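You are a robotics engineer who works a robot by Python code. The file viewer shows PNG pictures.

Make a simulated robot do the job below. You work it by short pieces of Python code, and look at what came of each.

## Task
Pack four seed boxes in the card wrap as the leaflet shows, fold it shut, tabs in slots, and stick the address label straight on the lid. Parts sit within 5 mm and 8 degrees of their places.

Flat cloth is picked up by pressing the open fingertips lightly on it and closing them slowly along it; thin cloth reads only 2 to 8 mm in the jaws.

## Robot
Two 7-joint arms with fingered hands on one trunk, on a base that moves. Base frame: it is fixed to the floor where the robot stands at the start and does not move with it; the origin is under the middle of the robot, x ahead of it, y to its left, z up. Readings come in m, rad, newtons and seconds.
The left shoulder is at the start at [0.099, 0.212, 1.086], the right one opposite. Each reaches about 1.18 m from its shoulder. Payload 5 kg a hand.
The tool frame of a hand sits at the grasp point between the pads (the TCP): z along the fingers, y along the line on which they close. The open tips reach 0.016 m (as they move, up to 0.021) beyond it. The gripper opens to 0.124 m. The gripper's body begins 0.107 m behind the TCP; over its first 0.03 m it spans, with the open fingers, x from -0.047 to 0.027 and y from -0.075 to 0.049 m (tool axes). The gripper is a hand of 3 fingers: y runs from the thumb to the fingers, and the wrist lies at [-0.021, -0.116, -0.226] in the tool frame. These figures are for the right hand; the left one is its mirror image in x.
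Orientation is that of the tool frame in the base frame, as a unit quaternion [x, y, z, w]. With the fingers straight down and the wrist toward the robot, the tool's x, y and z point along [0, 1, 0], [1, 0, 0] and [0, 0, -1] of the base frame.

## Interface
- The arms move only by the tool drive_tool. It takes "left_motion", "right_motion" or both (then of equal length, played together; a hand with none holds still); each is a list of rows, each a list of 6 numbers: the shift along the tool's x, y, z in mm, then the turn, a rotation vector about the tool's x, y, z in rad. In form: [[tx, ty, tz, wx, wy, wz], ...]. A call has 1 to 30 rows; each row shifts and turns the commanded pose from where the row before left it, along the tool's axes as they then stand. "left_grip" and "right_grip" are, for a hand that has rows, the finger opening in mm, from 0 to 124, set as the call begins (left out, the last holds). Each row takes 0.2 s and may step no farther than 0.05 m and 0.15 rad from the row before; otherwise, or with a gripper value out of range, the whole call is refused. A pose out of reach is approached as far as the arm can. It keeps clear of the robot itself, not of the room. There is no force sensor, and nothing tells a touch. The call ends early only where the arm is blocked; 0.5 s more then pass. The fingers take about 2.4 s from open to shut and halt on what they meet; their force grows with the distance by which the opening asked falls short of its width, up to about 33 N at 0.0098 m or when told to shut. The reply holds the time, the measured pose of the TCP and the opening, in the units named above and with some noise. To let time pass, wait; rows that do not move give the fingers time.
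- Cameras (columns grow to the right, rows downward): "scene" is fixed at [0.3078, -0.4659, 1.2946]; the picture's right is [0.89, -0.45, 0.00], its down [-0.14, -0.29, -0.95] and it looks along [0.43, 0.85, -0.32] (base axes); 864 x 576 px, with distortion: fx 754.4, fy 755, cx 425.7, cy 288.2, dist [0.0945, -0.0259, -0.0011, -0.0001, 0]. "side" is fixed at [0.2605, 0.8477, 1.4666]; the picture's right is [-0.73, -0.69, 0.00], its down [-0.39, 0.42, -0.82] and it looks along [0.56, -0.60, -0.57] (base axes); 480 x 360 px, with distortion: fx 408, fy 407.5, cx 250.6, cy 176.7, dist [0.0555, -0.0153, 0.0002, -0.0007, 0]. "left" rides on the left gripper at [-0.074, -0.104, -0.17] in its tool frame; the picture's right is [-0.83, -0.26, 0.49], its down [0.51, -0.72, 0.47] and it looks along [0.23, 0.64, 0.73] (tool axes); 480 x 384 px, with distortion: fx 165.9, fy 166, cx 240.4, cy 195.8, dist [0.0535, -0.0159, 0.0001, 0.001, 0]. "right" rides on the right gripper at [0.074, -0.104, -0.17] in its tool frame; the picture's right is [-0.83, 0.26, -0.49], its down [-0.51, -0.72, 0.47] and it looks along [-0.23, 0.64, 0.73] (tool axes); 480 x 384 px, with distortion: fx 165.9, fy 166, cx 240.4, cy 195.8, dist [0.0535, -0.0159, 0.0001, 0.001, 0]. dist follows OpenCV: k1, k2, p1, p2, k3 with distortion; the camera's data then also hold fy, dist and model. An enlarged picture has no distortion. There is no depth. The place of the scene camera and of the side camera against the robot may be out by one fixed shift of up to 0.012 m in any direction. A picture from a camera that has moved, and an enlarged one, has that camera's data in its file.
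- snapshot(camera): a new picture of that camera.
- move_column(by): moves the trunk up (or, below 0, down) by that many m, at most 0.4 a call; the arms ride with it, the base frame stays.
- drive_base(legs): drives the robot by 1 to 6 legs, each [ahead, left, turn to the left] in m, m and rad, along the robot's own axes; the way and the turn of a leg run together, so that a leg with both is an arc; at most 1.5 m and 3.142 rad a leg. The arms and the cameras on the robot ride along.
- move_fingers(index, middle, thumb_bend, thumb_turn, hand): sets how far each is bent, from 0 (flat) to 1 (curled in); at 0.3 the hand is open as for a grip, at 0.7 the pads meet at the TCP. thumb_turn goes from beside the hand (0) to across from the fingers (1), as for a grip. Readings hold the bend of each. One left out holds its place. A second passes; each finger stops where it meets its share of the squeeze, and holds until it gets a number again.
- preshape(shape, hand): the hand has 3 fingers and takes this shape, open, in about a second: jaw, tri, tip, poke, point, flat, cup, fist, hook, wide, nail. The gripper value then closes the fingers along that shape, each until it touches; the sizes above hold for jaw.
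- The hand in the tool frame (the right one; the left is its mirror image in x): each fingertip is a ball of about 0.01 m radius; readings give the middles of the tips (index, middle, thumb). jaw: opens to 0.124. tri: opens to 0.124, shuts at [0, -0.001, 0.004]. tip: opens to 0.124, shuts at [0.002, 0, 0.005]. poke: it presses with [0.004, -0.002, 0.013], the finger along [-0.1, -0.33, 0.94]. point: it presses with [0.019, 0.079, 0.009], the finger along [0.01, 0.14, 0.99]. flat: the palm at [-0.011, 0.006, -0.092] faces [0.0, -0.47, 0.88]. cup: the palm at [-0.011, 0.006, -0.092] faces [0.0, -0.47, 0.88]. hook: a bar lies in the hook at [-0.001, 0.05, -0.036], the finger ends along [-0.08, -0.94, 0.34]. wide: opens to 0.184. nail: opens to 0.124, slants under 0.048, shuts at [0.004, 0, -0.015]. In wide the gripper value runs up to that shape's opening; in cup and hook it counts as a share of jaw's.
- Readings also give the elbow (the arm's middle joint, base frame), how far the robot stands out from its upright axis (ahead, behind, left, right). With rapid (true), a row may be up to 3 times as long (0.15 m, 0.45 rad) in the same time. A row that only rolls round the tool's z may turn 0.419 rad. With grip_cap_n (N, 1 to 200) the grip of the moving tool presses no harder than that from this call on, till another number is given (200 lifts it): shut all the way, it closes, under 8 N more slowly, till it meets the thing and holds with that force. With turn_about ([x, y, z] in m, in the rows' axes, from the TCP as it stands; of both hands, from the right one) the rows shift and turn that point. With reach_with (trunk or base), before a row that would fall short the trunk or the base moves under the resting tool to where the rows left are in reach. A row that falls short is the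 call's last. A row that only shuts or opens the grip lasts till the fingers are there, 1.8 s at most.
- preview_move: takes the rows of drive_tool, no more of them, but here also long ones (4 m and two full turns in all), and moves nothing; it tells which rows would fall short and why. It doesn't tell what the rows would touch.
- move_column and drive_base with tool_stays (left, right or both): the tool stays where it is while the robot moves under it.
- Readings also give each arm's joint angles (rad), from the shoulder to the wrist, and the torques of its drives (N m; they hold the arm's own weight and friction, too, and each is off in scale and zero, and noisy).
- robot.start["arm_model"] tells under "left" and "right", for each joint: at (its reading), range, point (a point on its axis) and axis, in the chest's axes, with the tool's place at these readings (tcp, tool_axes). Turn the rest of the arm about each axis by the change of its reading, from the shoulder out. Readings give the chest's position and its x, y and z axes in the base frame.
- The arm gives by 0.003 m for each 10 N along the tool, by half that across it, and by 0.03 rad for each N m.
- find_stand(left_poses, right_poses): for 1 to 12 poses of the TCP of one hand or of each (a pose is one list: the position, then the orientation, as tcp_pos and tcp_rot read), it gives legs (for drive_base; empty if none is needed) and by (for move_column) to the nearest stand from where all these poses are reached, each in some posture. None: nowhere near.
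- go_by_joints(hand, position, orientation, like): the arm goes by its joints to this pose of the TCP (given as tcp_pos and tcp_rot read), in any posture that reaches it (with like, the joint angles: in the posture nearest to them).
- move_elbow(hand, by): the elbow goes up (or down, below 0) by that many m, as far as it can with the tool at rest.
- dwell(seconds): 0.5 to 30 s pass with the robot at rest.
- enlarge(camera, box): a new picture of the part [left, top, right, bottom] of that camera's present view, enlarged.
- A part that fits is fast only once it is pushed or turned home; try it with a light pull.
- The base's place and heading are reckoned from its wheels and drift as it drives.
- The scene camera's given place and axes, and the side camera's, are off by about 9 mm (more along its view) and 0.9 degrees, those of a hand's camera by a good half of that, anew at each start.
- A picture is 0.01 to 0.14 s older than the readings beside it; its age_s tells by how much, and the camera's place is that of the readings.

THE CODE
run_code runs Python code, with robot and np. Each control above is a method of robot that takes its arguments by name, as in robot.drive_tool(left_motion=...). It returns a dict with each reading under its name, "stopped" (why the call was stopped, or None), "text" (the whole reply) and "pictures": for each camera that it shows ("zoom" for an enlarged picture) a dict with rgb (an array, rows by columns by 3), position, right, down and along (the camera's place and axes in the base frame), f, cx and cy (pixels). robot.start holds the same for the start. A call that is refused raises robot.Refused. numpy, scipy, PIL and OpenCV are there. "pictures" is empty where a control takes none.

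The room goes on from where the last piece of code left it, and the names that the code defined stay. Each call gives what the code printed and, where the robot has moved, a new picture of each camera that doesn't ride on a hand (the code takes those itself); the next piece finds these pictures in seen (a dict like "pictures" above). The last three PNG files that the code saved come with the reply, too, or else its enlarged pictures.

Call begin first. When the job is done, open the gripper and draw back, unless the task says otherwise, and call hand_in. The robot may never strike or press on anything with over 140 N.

Request:
begin()

```text
The code runs in /workdir/runs/start0.
time: 0.0
left_tcp_pos: [0.5132, 0.433, 1.1386]
left_tcp_rot: [0.707, 0.707, 0.0, 0.0]
left_gripper_width: 0.1237
left_shape: jaw
left_bend: [0.3, 0.3, 0.3, 0.97]
left_fingertips: [[-0.0089, 0.0707, 0.004], [0.0165, 0.0711, 0.0043], [-0.0003, -0.0718, 0.0028]]
left_joint angles: [0.752, 1.557, 0.635, 2.22, 1.628, -1.667, 0.644]
left_joint torques: [15.49, 32.33, 15.46, -8.38, -0.99, 1.14, -0.51]
left_elbow: [0.1273, 0.6905, 1.1037]
right_tcp_pos: [0.6839, -0.1096, 1.2153]
right_tcp_rot: [0.707, 0.707, 0.0, 0.0]
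right_gripper_width: 0.1236
right_shape: jaw
right_bend: [0.3, 0.3, 0.3, 0.97]
right_fingertips: [[0.0092, 0.0707, 0.0041], [-0.0155, 0.0719, 0.0051], [0.0, -0.0724, 0.0028]]
right_joint angles: [2.346, 0.625, -0.913, 1.899, -1.873, 2.005, -2.07]
right_joint torques: [27.97, -2.66, 21.94, -3.77, -0.65, -1.0, 0.12]
right_elbow: [0.4957, -0.4688, 1.1649]
trunk travel left (down, up): [-0.275, 0.288]
robot x, y, heading: [0.0009, 0.0045, -0.001]
stands out: [0.781, 0.297, 0.771, 0.561]
chest position: [0.0841, 0.0003, 1.0978]
chest axes: [[0.8074, 0.0, -0.59], [0.0, 1.0, 0.0], [0.59, 0.0, 0.8074]]
at 0 s; pictures: scene, side
```

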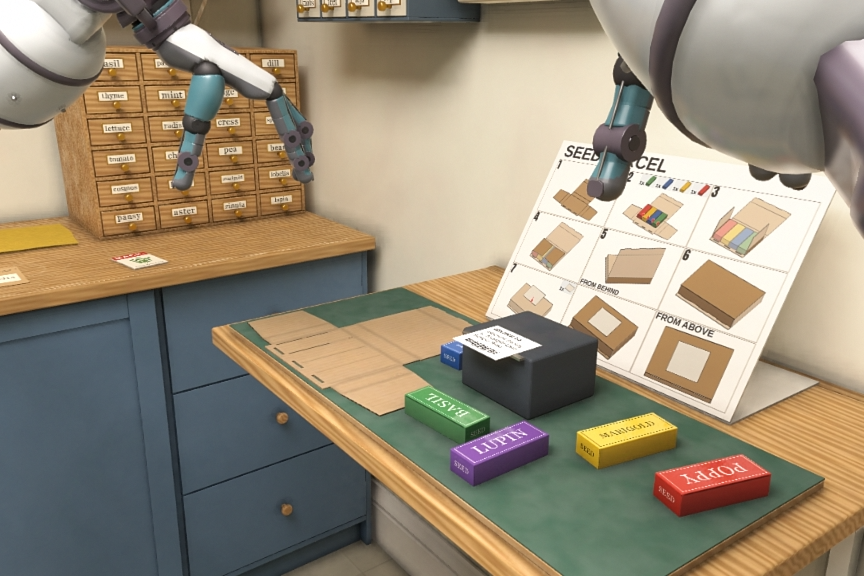

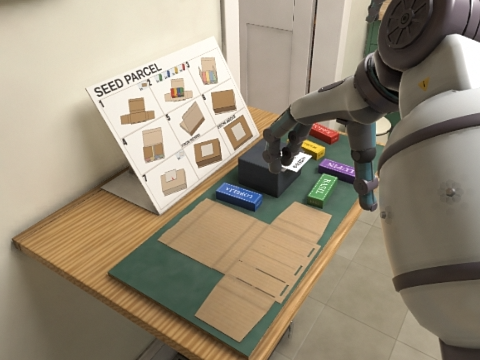

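```python
from PIL import Image
import cv2
print(robot.start.keys())
def save(p,name,scale=1):
    im=Image.fromarray(p['rgb'])
    if scale!=1: im=im.resize((int(im.width*scale),int(im.height*scale)),Image.LANCZOS)
    im.save(name)
r=robot.enlarge(camera='scene',box=[480,130,850,430]); save(r['pictures']['zoom'],'a.png')
print({k:v for k,v in r['pictures']['zoom'].items() if k!='rgb'}, r['pictures']['zoom']['rgb'].shape)
r=robot.enlarge(camera='side',box=[80,30,270,220]); save(r['pictures']['zoom'],'b.png')
r=robot.enlarge(camera='side',box=[130,180,350,350]); save(r['pictures']['zoom'],'c.png')
print(robot.start['arm_model'])
```

```text
dict_keys(['stopped', 'text', 'time', 'left_tcp_pos', 'left_tcp_rot', 'left_gripper_width', 'left_shape', 'left_bend', 'left_fingertips', 'left_joint angles', 'left_joint torques', 'left_elbow', 'right_tcp_pos', 'right_tcp_rot', 'right_gripper_width', 'right_shape', 'right_bend', 'right_fingertips', 'right_joint angles', 'right_joint torques', 'right_elbow', 'trunk travel left (down, up)', 'robot x, y, heading', 'stands out', 'chest position', 'chest axes', 'pictures', 'arm_model'])
{'position': array([ 0.3078, -0.4659,  1.2946]), 'right': array([ 0.893, -0.45 ,  0.   ]), 'down': array([-0.1442, -0.2863, -0.9472]), 'along': array([ 0.4262,  0.8459, -0.3206]), 'f': 1455.8, 'cx': 37.3, 'cy': 303.3, 'age_s': 0.039} (576, 864, 3)
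{'left': {'at': [0.75189, 1.55614, 0.63582, 2.22093, 1.62804, -1.66679, 0.64455], 'range': [[-1.15192, 2.96706], [-0.40143, 2.56563], [-2.56563, 2.56563], [0.03491, 2.51327], [-2.86234, 2.86234], [-2.00713, 2.00713], [-3.00197, 3.00197]], 'point': [[0.02, 0.1279, 0.0], [0.02, 0.2117, 0.0], [0.0214, 0.3552, -0.0015], [0.0313, 0.6904, 0.0302], [0.0552, 0.6346, 0.1627], [0.0969, 0.455, 0.3997], [0.1495, 0.455, 0.3838]], 'axis': [[0.0, -1.0, 0.0], [0.7304, 0.0, 0.6831], [-0.0101, -0.9999, 0.0108], [0.9832, -0.0119, -0.182], [-0.1388, 0.5982, -0.7892], [-0.1743, -0.7993, -0.5752], [-0.9571, 0.0001, 0.2898]], 'slides': [False, False, False, False, False, False, False], 'tcp': [0.3234, 0.4336, 0.286], 'tool_axes': [[0.0002, 1.0, 0.0001], [0.8075, -0.0002, 0.5899], [0.5899, 0.0, -0.8075]]}, 'right': {'at': [2.34502, 0.62553, -0.91351, 1.89857, -1.87239, 2.00521, -2.07031], 'range': [[-1.15192, 2.96706], [-0.40143, 2.56563], [-2.56563, 2.56563], [0.03491, 2.51327], [-2.86234, 2.86234], [-2.00713, 2.00713], [-3.00197, 3.00197]], 'point': [[0.02, -0.128, 0.0], [0.02, -0.2117, 0.0], [0.1032, -0.2958, 0.0813], [0.2938, -0.4688, 0.2985], [0.2733, -0.3688, 0.4026], [0.19, -0.1297, 0.5641], [0.2426, -0.1297, 0.5482]], 'axis': [[0.0, -1.0, 0.0], [0.6992, 0.0, -0.715], [0.5796, -0.5855, 0.5668], [-0.8092, -0.4953, 0.3159], [-0.2773, 0.7961, 0.5379], [-0.2542, 0.4791, -0.8401], [0.9572, 0.0003, -0.2895]], 'slides': [False, False, False, False, False, False, False], 'tcp': [0.4166, -0.1083, 0.4504], 'tool_axes': [[-0.0002, 1.0, 0.0002], [0.8072, 0.0001, 0.5902], [0.5902, 0.0003, -0.8072]]}}
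at 0 s; pictures: a.png, b.png, c.png
```

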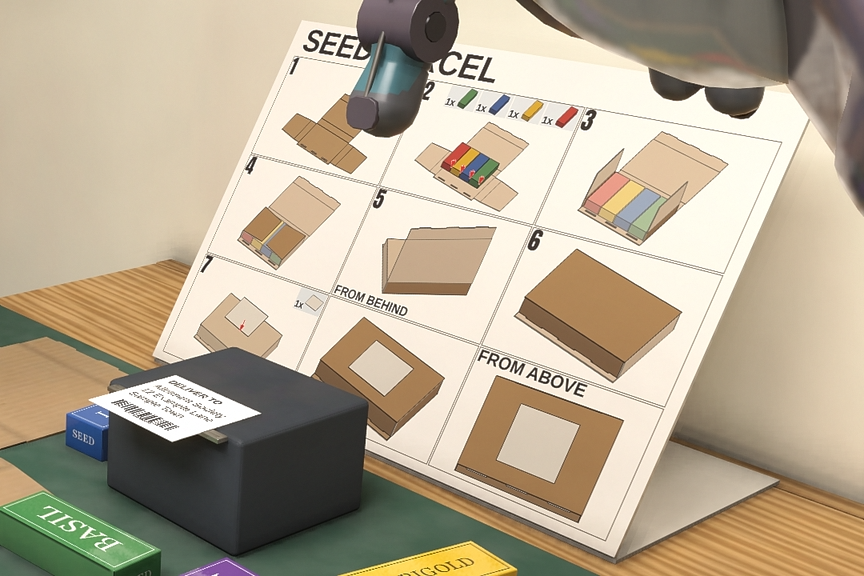

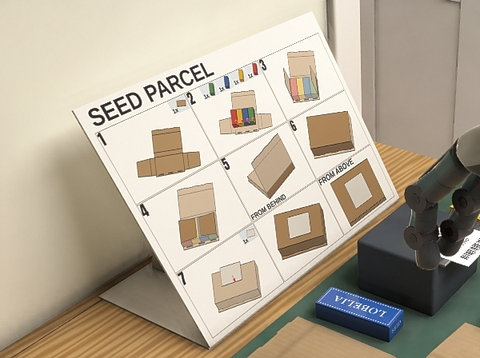

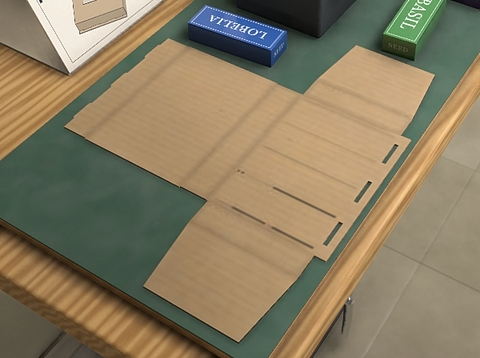

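```python
def enl(cam,box,name):
    r=robot.enlarge(camera=cam,box=box); p=r['pictures']['zoom']; save(p,name); return p
enl('scene',[610,165,754,261],'a.png')
enl('scene',[680,180,824,276],'b.png')
enl('scene',[525,200,669,296],'c.png')
```

```text
at 0 s; pictures: a.png, b.png, c.png
```

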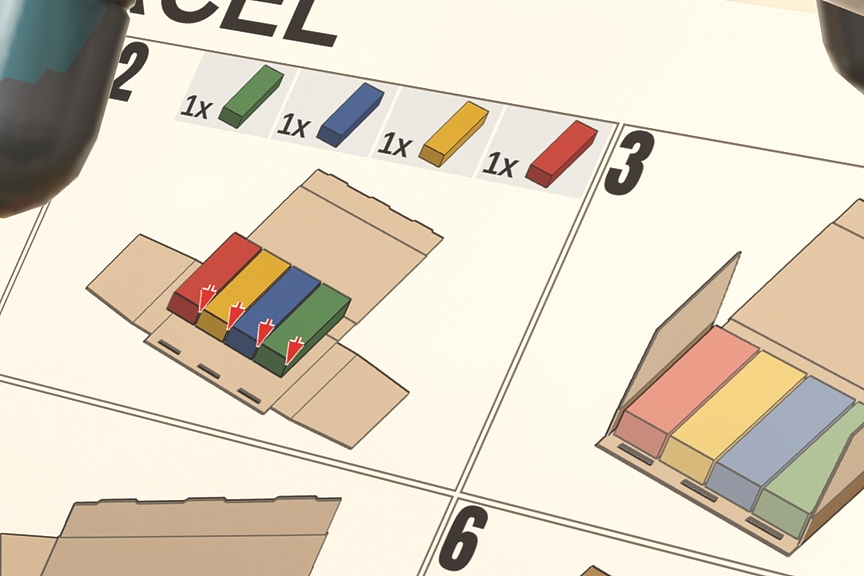

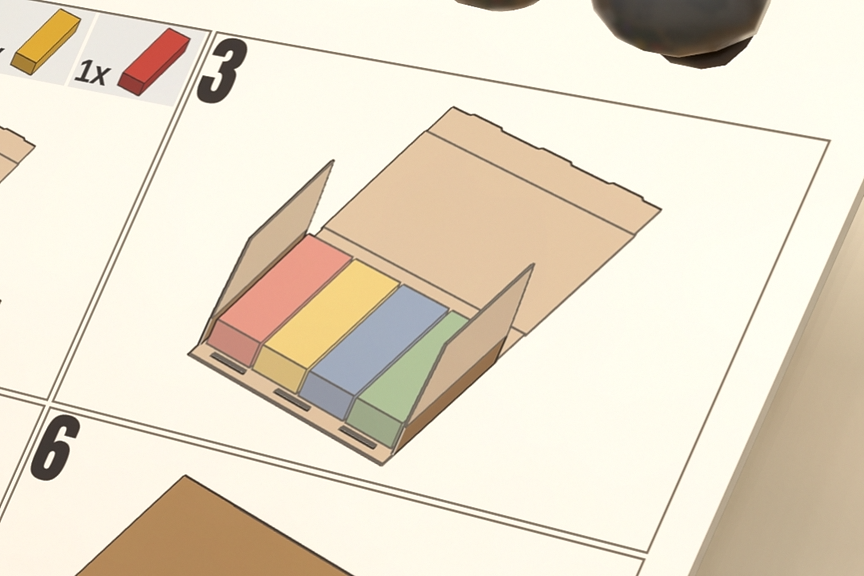

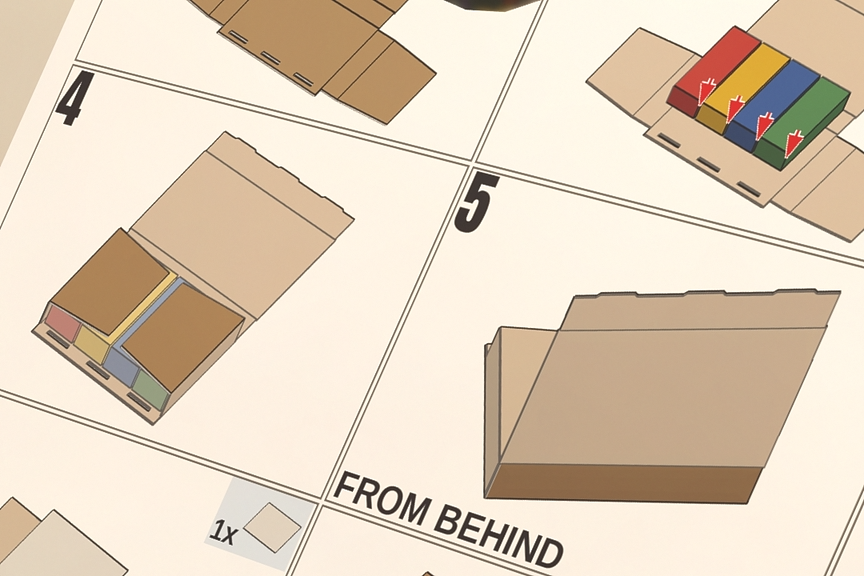

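```python
enl('scene',[645,240,789,336],'a.png')
enl('scene',[630,305,774,401],'b.png')
enl('scene',[500,260,644,356],'c.png')
```

```text
at 0 s; pictures: a.png, b.png, c.png
```

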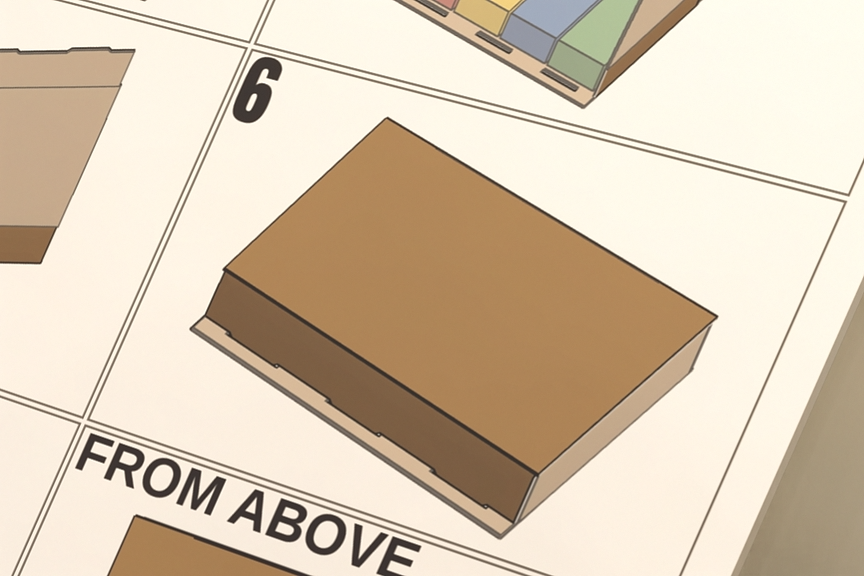

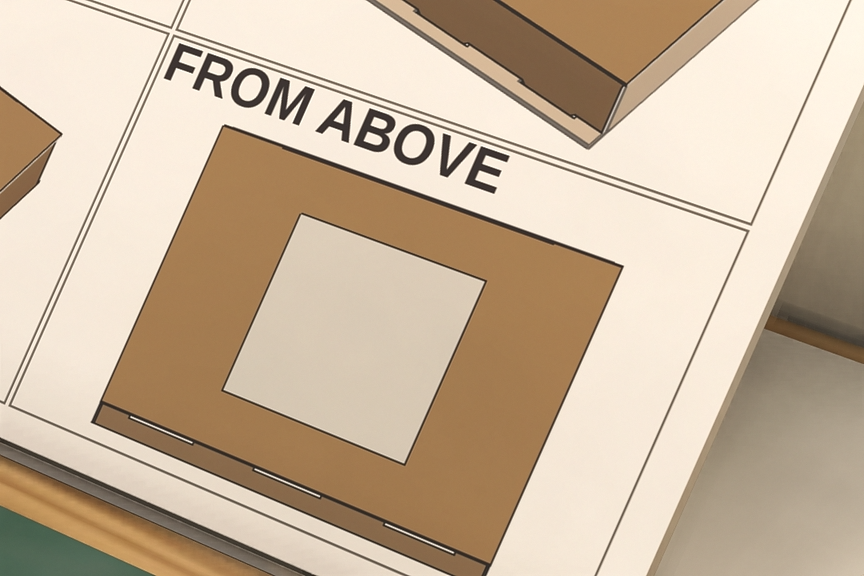

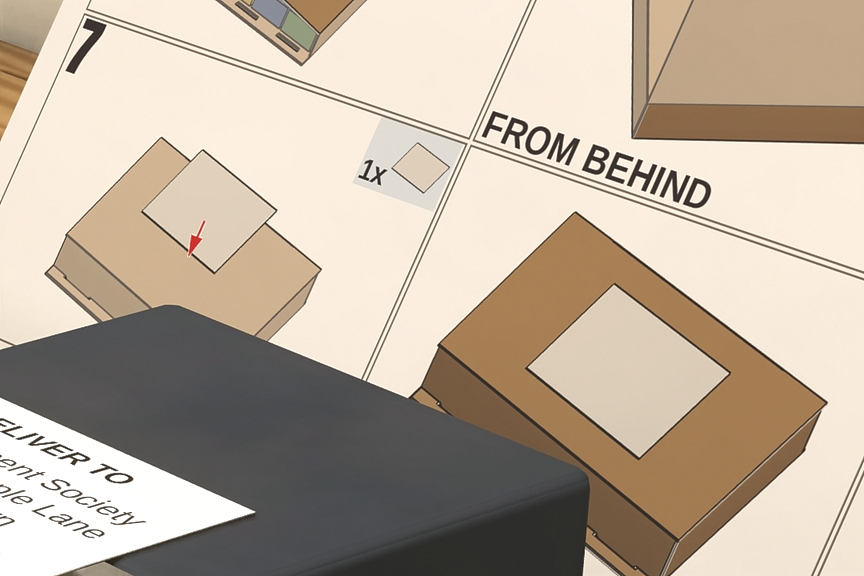

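```python
for c,n in (('left','a.png'),('right','b.png')):
    r=robot.snapshot(camera=c); p=r['pictures'][c]; save(p,n,2); print({k:v for k,v in p.items() if k!='rgb'})
enl('scene',[230,280,500,430],'c.png')
print(r['text'])
```

```text
{'position': array([0.4089, 0.36  , 1.3081]), 'right': array([-0.2619, -0.8302, -0.4921]), 'down': array([-0.7221,  0.5069, -0.4708]), 'along': array([ 0.6403,  0.2321, -0.7322]), 'f': 165.9, 'cx': 240.4, 'cy': 195.8, 'fy': 166.0, 'dist': array([ 0.0535, -0.0159,  0.0001,  0.001 ,  0.    ]), 'model': 'radial', 'age_s': 0.017}
{'position': array([ 0.5818, -0.0339,  1.3856]), 'right': array([ 0.2634, -0.8302,  0.4912]), 'down': array([-0.7208, -0.5078, -0.4718]), 'along': array([ 0.6411, -0.2298, -0.7321]), 'f': 165.9, 'cx': 240.4, 'cy': 195.8, 'fy': 166.0, 'dist': array([ 0.0535, -0.0159,  0.0001,  0.001 ,  0.    ]), 'model': 'radial', 'age_s': 0.023}
taken
at 0 s; pictures: a.png, b.png, c.png
```

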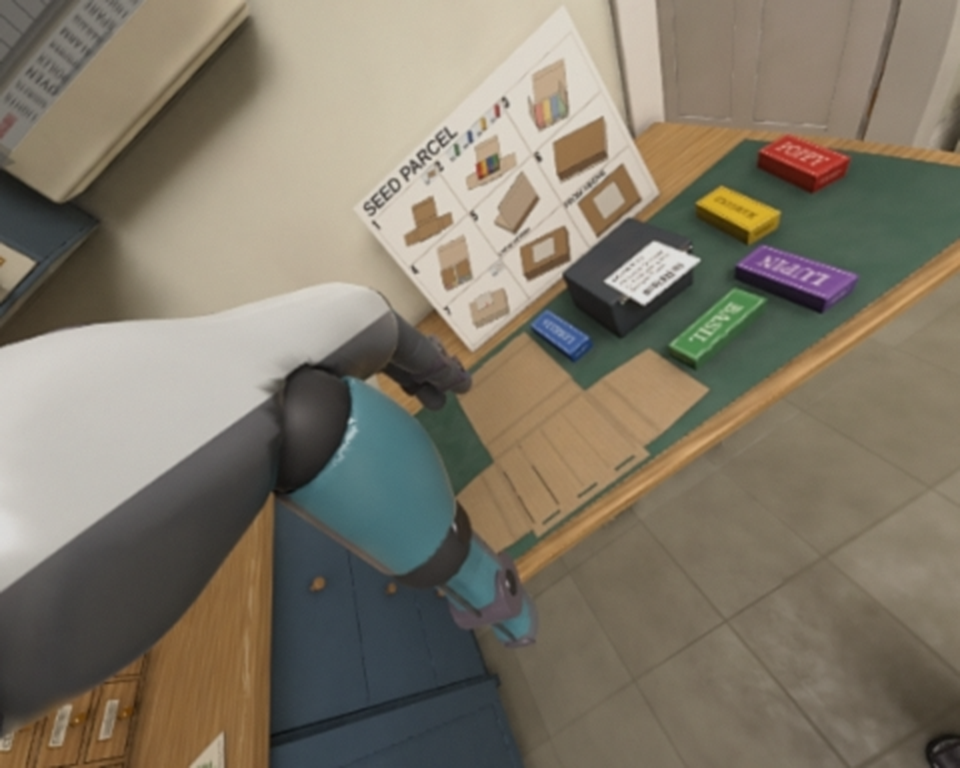

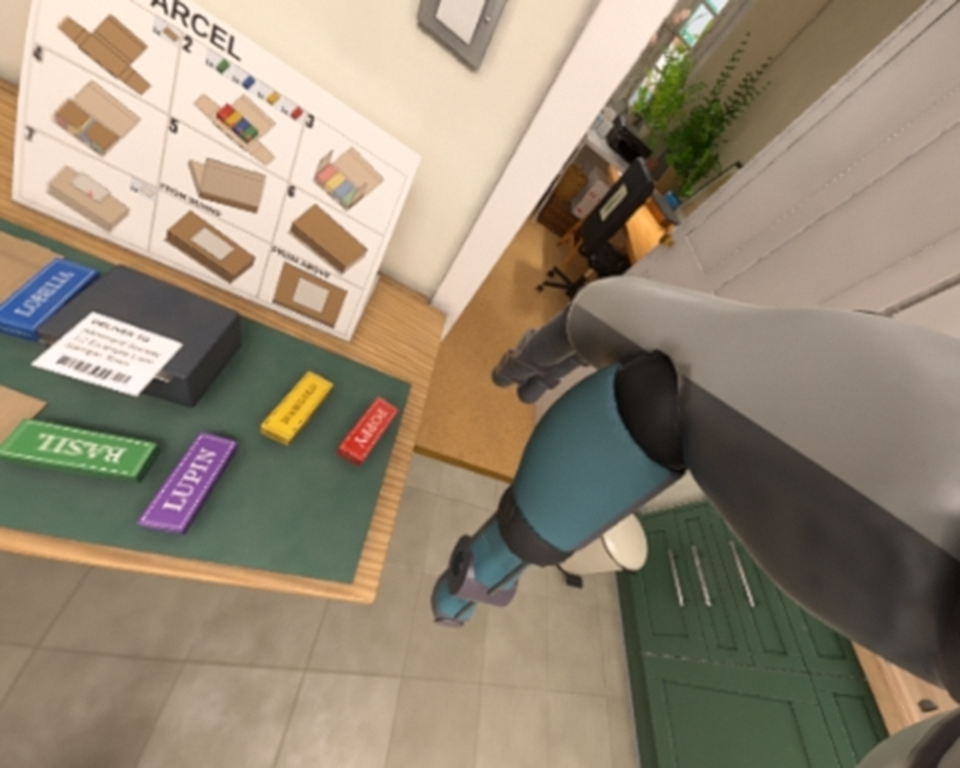

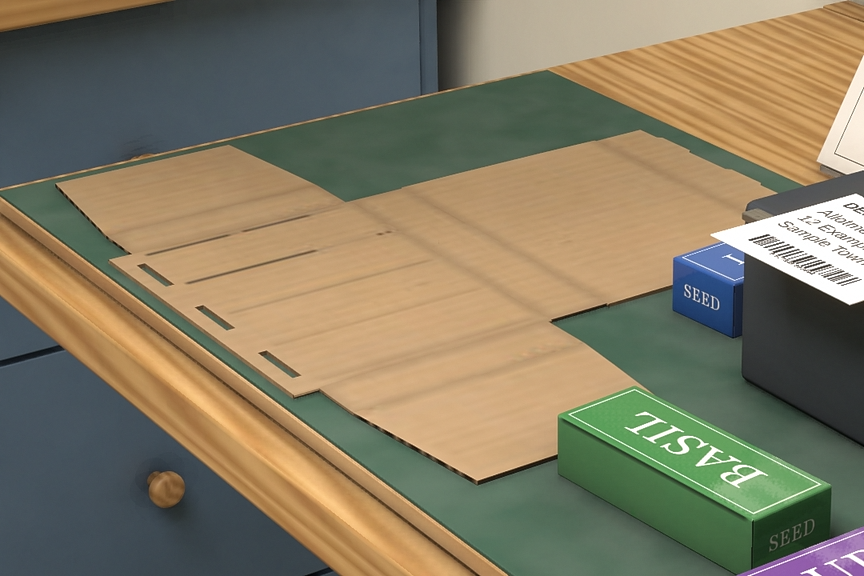

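```python
from scipy.spatial.transform import Rotation as Rot
np.set_printoptions(precision=4,suppress=True,linewidth=160)
def ray(p,u,v):
    fy=p.get('fy',p['f'])
    if 'dist' in p and p['dist'] is not None:
        K=np.array([[p['f'],0,p['cx']],[0,fy,p['cy']],[0,0,1]])
        x,y=cv2.undistortPoints(np.array([[[u,v]]],float),K,np.array(p['dist'],float))[0,0]
    else:
        x=(u-p['cx'])/p['f']; y=(v-p['cy'])/fy
    d=np.array(p['along'])+x*np.array(p['right'])+y*np.array(p['down'])
    return np.array(p['position'],float),d/np.linalg.norm(d)
def onz(p,u,v,z):
    o,d=ray(p,u,v); return o+d*(z-o[2])/d[2]
def proj(p,X):
    X=np.atleast_2d(np.array(X,float))-np.array(p['position'])
    c=np.stack([X@p['right'],X@p['down'],X@p['along']],1)
    x=c[:,0]/c[:,2]; y=c[:,1]/c[:,2]
    if 'dist' in p and p['dist'] is not None:
        k1,k2,p1,p2,k3=p['dist']; r2=x*x+y*y; s=1+k1*r2+k2*r2*r2+k3*r2**3
        x,y=x*s+2*p1*x*y+p2*(r2+2*x*x), y*s+p1*(r2+2*y*y)+2*p2*x*y
    return np.stack([p['f']*x+p['cx'],p.get('fy',p['f'])*y+p['cy']],1)
def tri(obs):
    A=np.zeros((3,3));b=np.zeros(3);rs=[ray(*o) for o in obs]
    for o,d in rs:
        M=np.eye(3)-np.outer(d,d);A+=M;b+=M@o
    X=np.linalg.solve(A,b)
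    return X,[round(float(np.linalg.norm(np.cross(X-o,d)))*1000,1) for o,d in rs]
P={}
P['sc_wrap']=enl('scene',[230,280,500,430],'a.png')
P['sd_wrap']=enl('side',[130,180,350,350],'b.png')
P['scene0']=robot.start['pictures']['scene'];P['side0']=robot.start['pictures']['side']
print({k:v for k,v in P['scene0'].items() if k!='rgb'})
pts={'lflap_front':((56,184),(239,341)),'lflap_back':((230,145),(144,286)),'base_fl':((108,260),(326,261)),'base_fr':((296,396),(410,139)),'rflap_front':((477,482),(434,74)),'lid_l':((641,130),(65,126))}
for k,(a,b) in pts.items():
    print(k,tri([(P['sc_wrap'],*a),(P['sd_wrap'],*b)]))
```

```text
{'position': array([ 0.3078, -0.4659,  1.2946]), 'right': array([ 0.893, -0.45 ,  0.   ]), 'down': array([-0.1442, -0.2863, -0.9472]), 'along': array([ 0.4262,  0.8459, -0.3206]), 'f': 754.4, 'cx': 425.7, 'cy': 288.2, 'fy': 755.0, 'dist': array([ 0.0945, -0.0259, -0.0011, -0.0001,  0.    ]), 'model': 'radial', 'age_s': 0.039}
lflap_front (array([0.5381, 0.5819, 0.8867]), [4.8, 4.8])
lflap_back (array([0.627 , 0.5982, 0.8854]), [4.5, 4.5])
base_fl (array([0.5359, 0.4828, 0.8874]), [4.0, 4.0])
base_fr (array([0.5652, 0.3229, 0.8884]), [2.4, 2.4])
rflap_front (array([0.5999, 0.2302, 0.8893]), [1.0, 1.0])
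lid_l (array([0.8183, 0.5325, 0.8847]), [1.7, 1.7])
at 0 s; pictures: a.png, b.png
```

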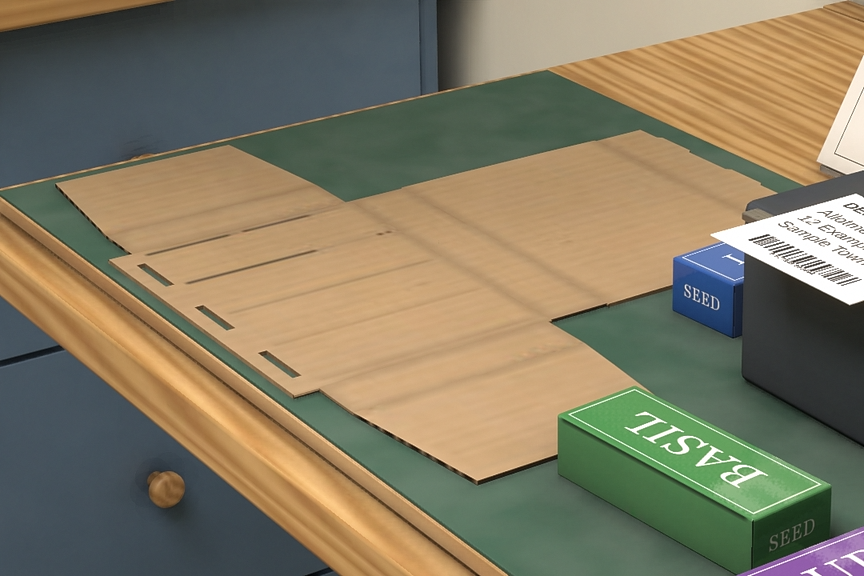

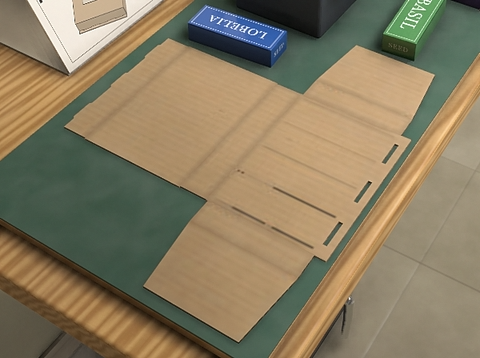

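```python
from PIL import ImageDraw
def ortho(p,z,x0,x1,y0,y1,res=0.001,grid=0.05,name=None):
    # up = +x, left = +y
    xs=np.arange(x1,x0,-res); ys=np.arange(y1,y0,-res)
    X,Y=np.meshgrid(xs,ys,indexing='ij')
    pts=np.stack([X.ravel(),Y.ravel(),np.full(X.size,z)],1)
    uv=proj(p,pts).astype(np.float32)
    im=cv2.remap(p['rgb'],uv[:,0].reshape(X.shape),uv[:,1].reshape(X.shape),cv2.INTER_CUBIC)
    I=Image.fromarray(im); d=ImageDraw.Draw(I)
    if grid:
        for x in np.arange(np.ceil(x0/grid)*grid,x1,grid):
            r=(x1-x)/res; d.line([(0,r),(8,r)],fill=(255,255,0)); d.text((10,r-5),'%.3f'%x,fill=(255,255,0))
            for y in np.arange(np.ceil(y0/grid)*grid,y1,grid):
                c=(y1-y)/res; d.line([(c-2,r),(c+2,r)],fill=(0,255,255)); d.line([(c,r-2),(c,r+2)],fill=(0,255,255))
        for y in np.arange(np.ceil(y0/grid)*grid,y1,grid):
            c=(y1-y)/res; d.text((c-12,0),'%.3f'%y,fill=(255,255,0))
    if name: I.save(name)
    return I
ortho(P['scene0'],0.886,0.45,1.15,-0.3,0.7,name='a.png')
ortho(P['side0'],0.886,0.45,1.15,-0.3,0.7,name='b.png')
r=robot.snapshot(camera='left');P['left0']=r['pictures']['left']
ortho(P['left0'],0.886,0.45,1.15,-0.3,0.7,name='c.png')
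```

```text
at 0 s; pictures: a.png, b.png, c.png
```

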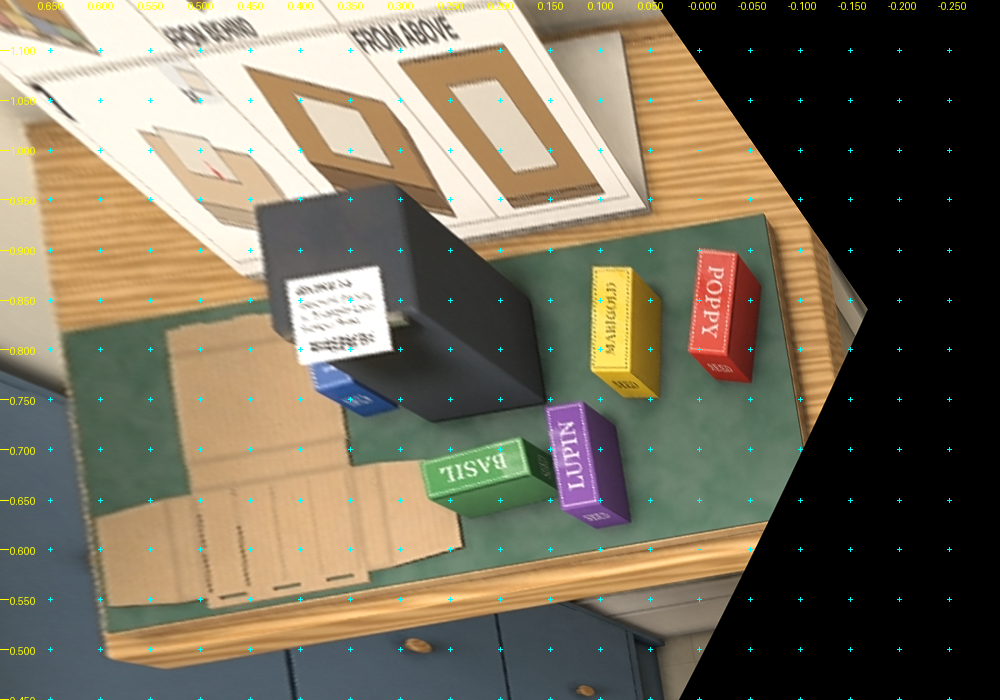

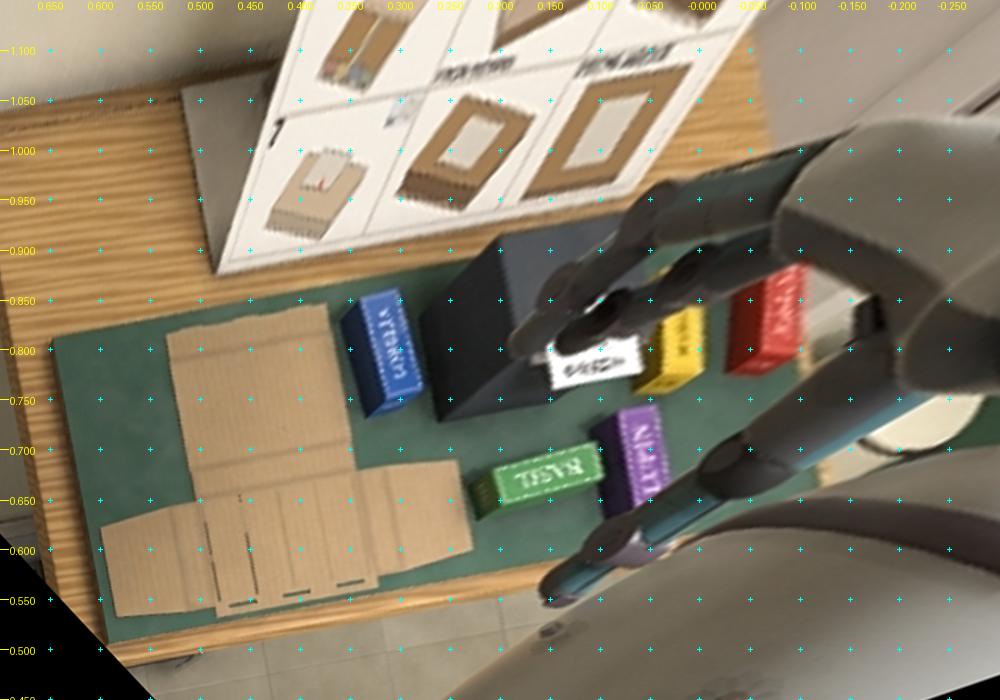

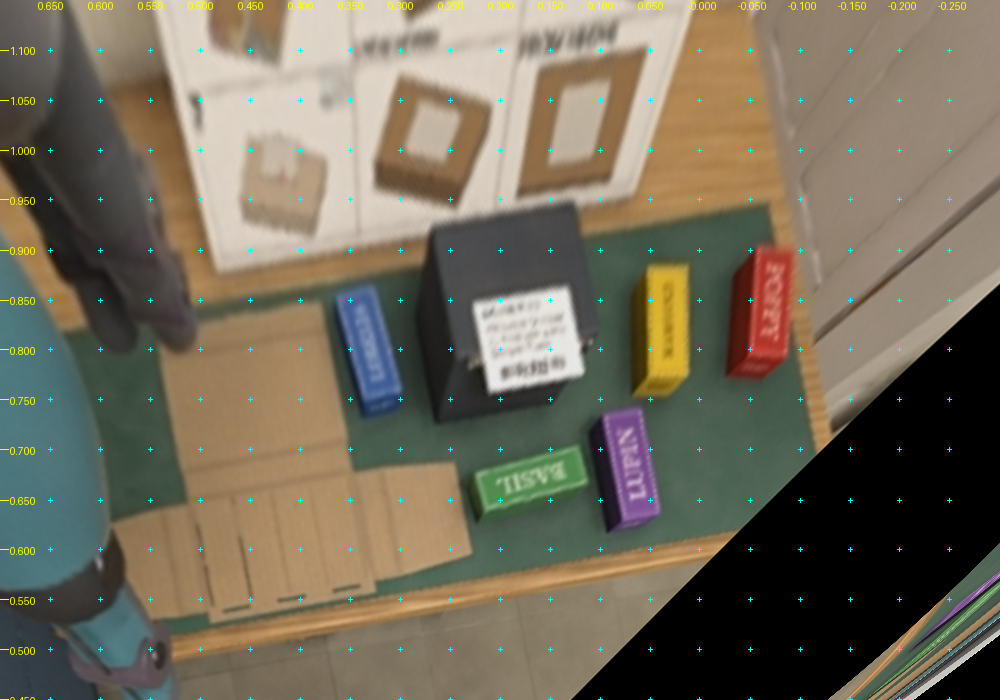

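```python
import time
t=time.time()
rs=[robot.dwell(seconds=0.5) for i in range(5)]
print(time.time()-t)
for r in rs: print(r['time'],r['left_tcp_pos'],r['left_tcp_rot'],r['right_tcp_pos'],r['right_tcp_rot'])
print(rs[-1]['text'])
t=time.time()
p=enl('left',[215,160,365,280],'a.png'); print(time.time()-t,{k:v for k,v in p.items() if k!='rgb'},p['rgb'].shape)
p=enl('right',[0,120,130,224],'b.png')
p=enl('scene',[430,300,610,420],'c.png')
```

```text
1.7201874256134033
0.5 [0.5131, 0.433, 1.1385] [0.707, 0.707, 0.0, 0.0] [0.6839, -0.1097, 1.2153] [0.707, 0.707, 0.0, 0.0]
1.0 [0.5132, 0.433, 1.1386] [0.707, 0.707, 0.0, 0.0] [0.6839, -0.1096, 1.2153] [0.707, 0.707, 0.0, 0.0]
1.5 [0.5132, 0.433, 1.1386] [0.707, 0.707, 0.0, 0.0] [0.6839, -0.1096, 1.2154] [0.707, 0.707, 0.0, 0.0]
2.0 [0.5132, 0.433, 1.1386] [0.707, 0.707, 0.0, 0.0] [0.6839, -0.1096, 1.2153] [0.707, 0.707, 0.0, 0.0]
2.5 [0.5132, 0.433, 1.1386] [0.707, 0.707, 0.0, 0.0] [0.6839, -0.1096, 1.2153] [0.707, 0.707, 0.0, 0.0]
time: 2.5
left_tcp_pos: [0.5132, 0.433, 1.1386]
left_tcp_rot: [0.707, 0.707, 0.0, 0.0]
left_gripper_width: 0.1237
left_shape: jaw
left_bend: [0.3, 0.3, 0.3, 0.97]
left_fingertips: [[-0.0089, 0.0707, 0.004], [0.0165, 0.0711, 0.0043], [-0.0003, -0.0718, 0.0028]]
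left_joint angles: [0.752, 1.557, 0.635, 2.22, 1.628, -1.667, 0.644]
left_joint torques: [15.11, 32.5, 15.42, -8.9, -0.93, 1.15, -0.49]
left_elbow: [0.1273, 0.6905, 1.1037]
right_tcp_pos: [0.6839, -0.1096, 1.2153]
right_tcp_rot: [0.707, 0.707, 0.0, 0.0]
right_gripper_width: 0.1236
right_shape: jaw
right_bend: [0.3, 0.3, 0.3, 0.97]
right_fingertips: [[0.0092, 0.0707, 0.0041], [-0.0155, 0.0719, 0.0051], [0.0, -0.0724, 0.0028]]
right_joint angles: [2.346, 0.625, -0.913, 1.899, -1.873, 2.005, -2.07]
right_joint torques: [27.71, -2.22, 21.37, -3.82, -0.68, -0.9, 0.16]
right_elbow: [0.4957, -0.4688, 1.1649]
trunk travel left (down, up): [-0.275, 0.288]
robot x, y, heading: [0.0009, 0.0045, -0.001]
stands out: [0.781, 0.297, 0.771, 0.561]
chest position: [0.0841, 0.0003, 1.0978]
chest axes: [[0.8074, 0.0, -0.59], [0.0, 1.0, 0.0], [0.59, 0.0, 0.8074]]
1.0883500576019287 {'position': array([0.4089, 0.36  , 1.3081]), 'right': array([-0.2619, -0.8302, -0.4922]), 'down': array([-0.7221,  0.5069, -0.4708]), 'along': array([ 0.6403,  0.2321, -0.7322]), 'f': 536.6, 'cx': 84.7, 'cy': 115.3, 'age_s': 0.031} (384, 480, 3)
at 3 s; pictures: scene, side, a.png, b.png, c.png
```

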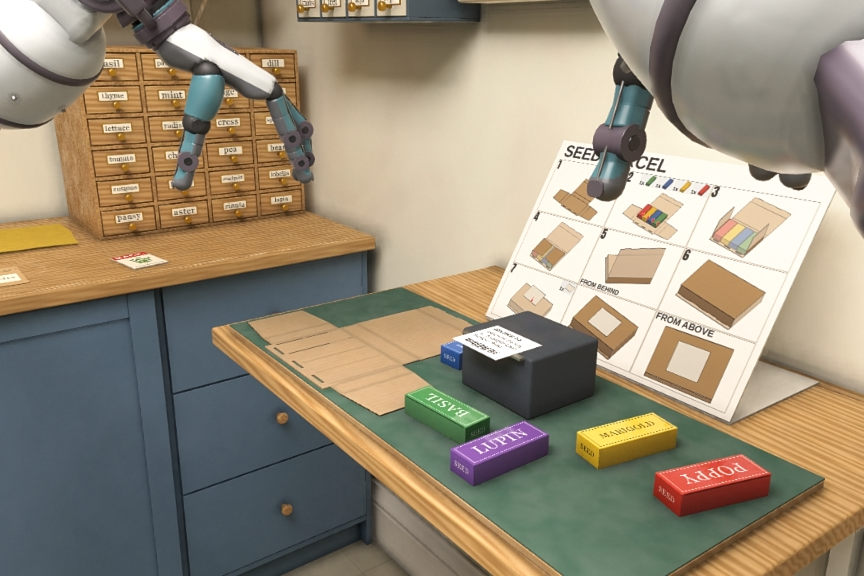

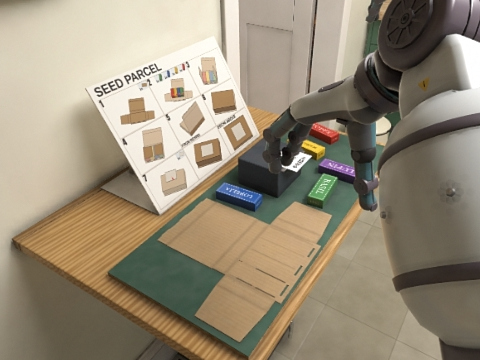

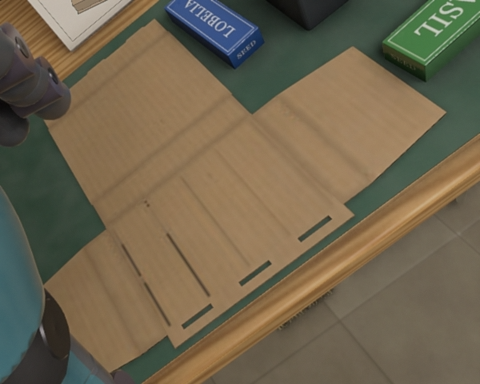

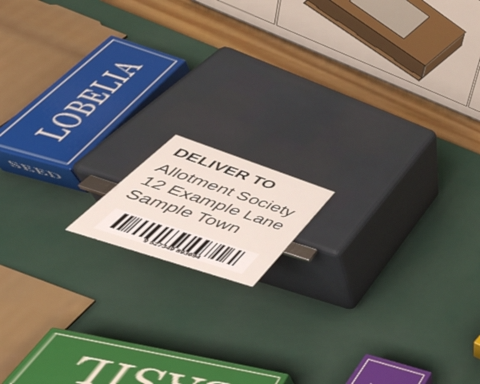

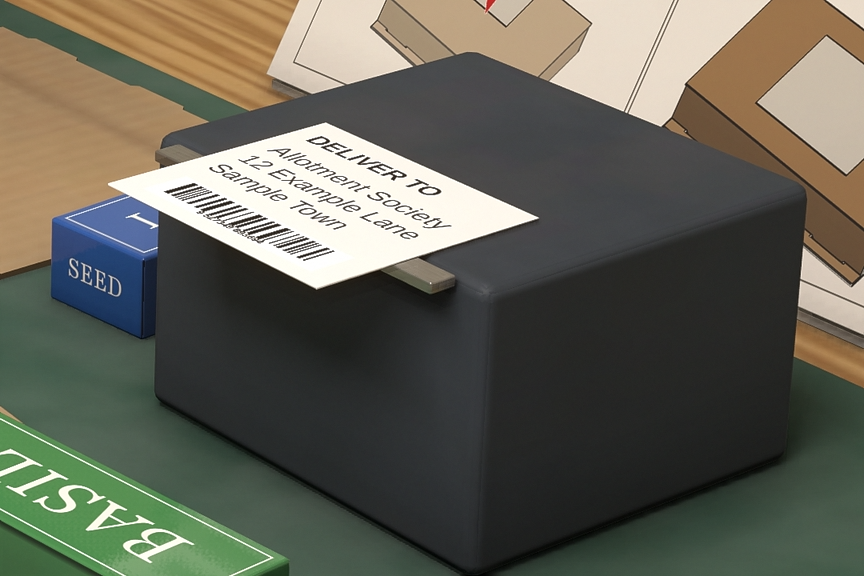

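```python
from scipy.spatial.transform import Slerp
R0=np.array([[0,1,0],[1,0,0],[0,0,-1.]]).T
def Rz(a): return Rot.from_euler('z',a,degrees=True).as_matrix()
def Ry(a): return Rot.from_euler('y',a,degrees=True).as_matrix()
def Rx(a): return Rot.from_euler('x',a,degrees=True).as_matrix()
last=rs[-1]
def meas(h,r=None):
    r=r or last
    return np.array(r[h+'_tcp_pos'],float),Rot.from_quat(r[h+'_tcp_rot']).as_matrix()
cmd={h:meas(h) for h in ('left','right')}
def ang(A,B): return Rot.from_matrix(A.T@B).magnitude()
def interp(a,b,n):
    rv=Rot.from_matrix(a[1].T@b[1]).as_rotvec()
    return [(a[0]+(b[0]-a[0])*i/n, a[1]@Rot.from_rotvec(rv*i/n).as_matrix()) for i in range(1,n+1)]
def path(h,wps,step=0.03,astep=0.12):
    cur=cmd[h];out=[]
    for w in wps:
        w=(np.array(w[0],float),cur[1] if w[1] is None else w[1])
        n=max(1,int(np.ceil(max(np.linalg.norm(w[0]-cur[0])/step,ang(cur[1],w[1])/astep)-1e-9)))
        out+=interp(cur,w,n);cur=w
    return out
def torows(cur,ps):
    rows=[]
    for q in ps:
        rows.append([float(v) for v in np.r_[cur[1].T@(q[0]-cur[0])*1000,Rot.from_matrix(cur[1].T@q[1]).as_rotvec()]]);cur=q
    return rows
def err(h):
    m=meas(h);return (m[0]-cmd[h][0])*1000,np.degrees(Rot.from_matrix(m[1]@cmd[h][1].T).as_rotvec())
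def status(h):
    e=err(h);print(h,'t=%.1f'%last['time'],'pos',np.array(last[h+'_tcp_pos']),'err mm',e[0].round(1),'deg',e[1].round(1),'w',last[h+'_gripper_width'],'q',np.array(last[h+'_joint angles']).round(2))
def play(ps,grip={},quiet=False,**kw):
    global last
    n=max(len(v) for v in ps.values())
    ps={h:v+[v[-1]]*(n-len(v)) for h,v in ps.items()}
    for i in range(0,n,30):
        a={}
        for h,v in ps.items():
            a[h+'_motion']=torows(cmd[h],v[i:i+30])
            if i==0 and grip.get(h) is not None: a[h+'_grip']=grip[h]
        last=robot.drive_tool(**a,**kw)
        for h,v in ps.items(): cmd[h]=v[i:i+30][-1]
        if last['stopped']:
            print('STOPPED',last['stopped'])
            for h in ps: status(h); cmd[h]=meas(h)
            raise RuntimeError('stopped')
    if not quiet:
        for h in ps: status(h)
    return last
def go(h,p,R=None,step=0.03,astep=0.12,grip=None,**kw):
    return play({h:path(h,[(p,R)],step,astep)},{h:grip},**kw)
def gow(h,wps,step=0.03,astep=0.12,grip=None,**kw):
    return play({h:path(h,wps,step,astep)},{h:grip},**kw)
def prev(h,wps,step=0.15,astep=0.45):
    rows=torows(cmd[h],path(h,wps,step,astep))
    r=robot.preview_move(**{h+'_motion':rows}); print(r['text'][:700])
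def setgrip(h,w,**kw): return play({h:[cmd[h]]},{h:w},**kw)
def mosaic(cam,box,zoom=3):
    W,H=(864,576) if cam=='scene' else ((480,360) if cam=='side' else (480,384))
    tw,th=W/zoom,H/zoom
    nx=max(1,int(np.ceil((box[2]-box[0])/(tw*0.93)-0.07)));ny=max(1,int(np.ceil((box[3]-box[1])/(th*0.93)-0.07)))
    xs=np.linspace(box[0],box[2]-tw,nx) if nx>1 else [(box[0]+box[2]-tw)/2]
    ys=np.linspace(box[1],box[3]-th,ny) if ny>1 else [(box[1]+box[3]-th)/2]
    T=[]
    for y in ys:
        for x in xs:
            x=min(max(x,0),W-tw);y=min(max(y,0),H-th)
            T.append(robot.enlarge(camera=cam,box=[int(round(x)),int(round(y)),int(round(x+tw)),int(round(y+th))])['pictures']['zoom'])
    f=max(t['f'] for t in T)
    x0=min(-t['cx']/t['f'] for t in T);x1=max((t['rgb'].shape[1]-1-t['cx'])/t['f'] for t in T)
    y0=min(-t['cy']/t['f'] for t in T);y1=max((t['rgb'].shape[0]-1-t['cy'])/t['f'] for t in T)
    w,h=int((x1-x0)*f)+1,int((y1-y0)*f)+1
    acc=np.zeros((h,w,3),np.float32);ws=np.zeros((h,w),np.float32)
    for t in T:
        s=f/t['f'];M=np.array([[s,0,-x0*f-s*t['cx']],[0,s,-y0*f-s*t['cy']]])
        hh,ww=t['rgb'].shape[:2]
        m=np.minimum.outer(np.minimum(np.arange(hh),np.arange(hh)[::-1]),np.minimum(np.arange(ww),np.arange(ww)[::-1])).astype(np.float32)
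        wi=cv2.warpAffine(m,M,(w,h));acc+=cv2.warpAffine(t['rgb'].astype(np.float32),M,(w,h),flags=cv2.INTER_CUBIC,borderMode=cv2.BORDER_REPLICATE)*wi[...,None];ws+=wi
    rgb=np.clip(acc/np.maximum(ws,1e-6)[...,None],0,255).astype(np.uint8)
    p={k:np.mean([t[k] for t in T],0) for k in ('position','right','down','along')}
    p.update(rgb=rgb,f=f,cx=-x0*f,cy=-y0*f,cam=cam)
    return p
V=[]
p=mosaic('left',[160,10,480,280],3);V.append(p);save(p,'a.png',0.7)
go('left',[0.66,0.55,1.02],Rz(0)@R0)
p=mosaic('left',[160,0,480,384],3);V.append(p);save(p,'b.png',0.8);print(p['rgb'].shape)
```

```text
left t=4.7 pos [0.6557 0.5515 1.022 ] err mm [-4.3  1.5  2. ] deg [0.  0.2 0. ] w 0.1236 q [ 0.56  1.61  0.39  1.9   1.49 -1.26  0.36]
(1196, 997, 3)
at 5 s; pictures: scene, side, a.png, b.png
```

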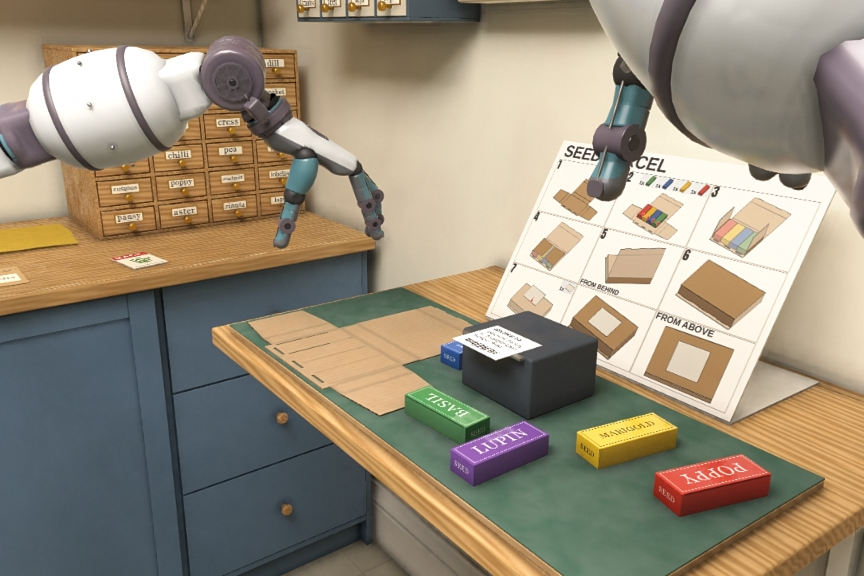

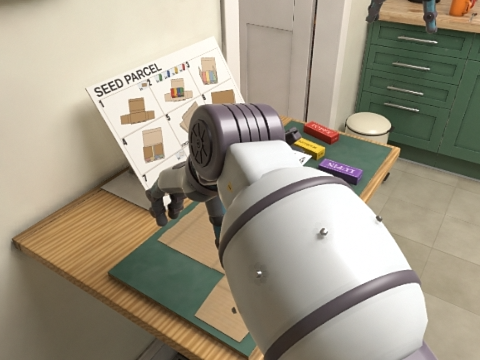

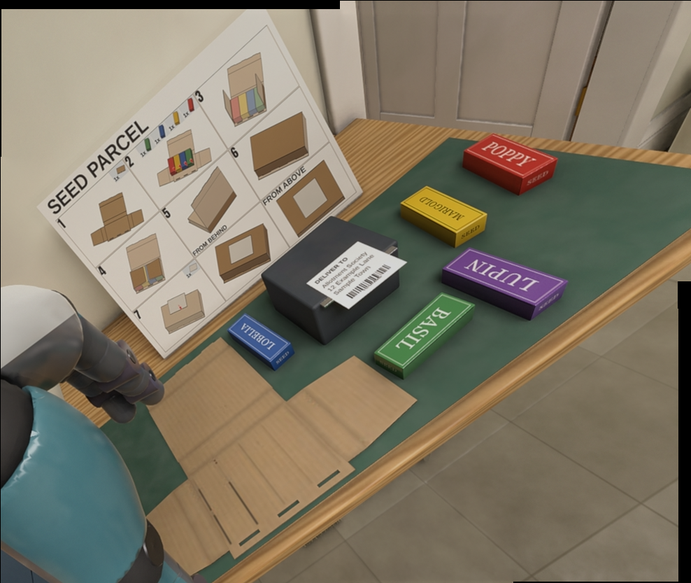

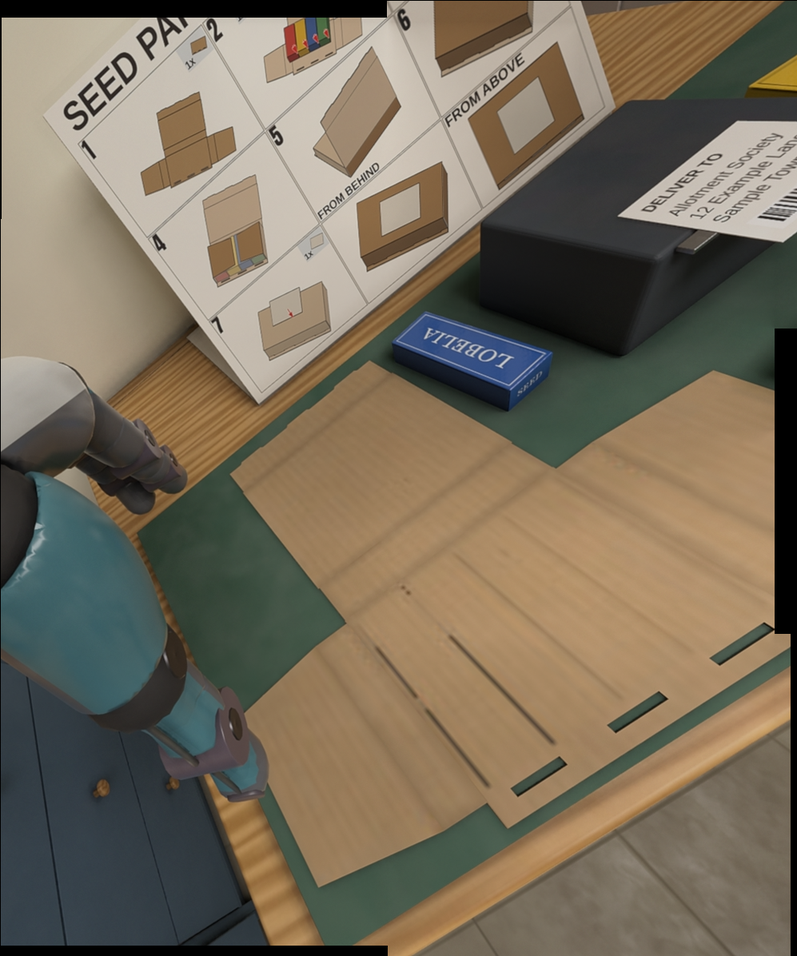

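```python
def dw(s=0.5):
    global last
    last=robot.dwell(seconds=s); return last
dw(); status('left'); print(V[-1]['position'])
dw(1); status('left'); print(last['chest position'],last['robot x, y, heading'])
r=robot.snapshot(camera='left');print(r['pictures']['left']['position'])
prev('left',[([0.66,0.50,1.06],Rz(40)@R0)])
prev('left',[([0.62,0.50,1.06],Rz(-25)@R0)])
```

```text
left t=5.2 pos [0.656  0.5516 1.0217] err mm [-4.   1.6  1.7] deg [0. 0. 0.] w 0.1236 q [ 0.56  1.61  0.4   1.9   1.49 -1.26  0.36]
[0.5527 0.4768 1.1926]
left t=6.2 pos [0.656  0.5516 1.0217] err mm [-4.   1.6  1.7] deg [0. 0. 0.] w 0.1236 q [ 0.56  1.61  0.4   1.9   1.49 -1.26  0.36]
[0.0841, 0.0003, 1.0978] [0.0009, 0.0045, -0.001]
[0.5526 0.4789 1.1916]
every row is in reach
left fingertips at the last pose, as now bent (base frame): [[0.719, 0.539, 1.056], [0.703, 0.558, 1.055], [0.604, 0.454, 1.058]]
every row is in reach
left fingertips at the last pose, as now bent (base frame): [[0.68, 0.462, 1.056], [0.69, 0.485, 1.055], [0.554, 0.531, 1.058]]
at 6 s; pictures: scene, side
```

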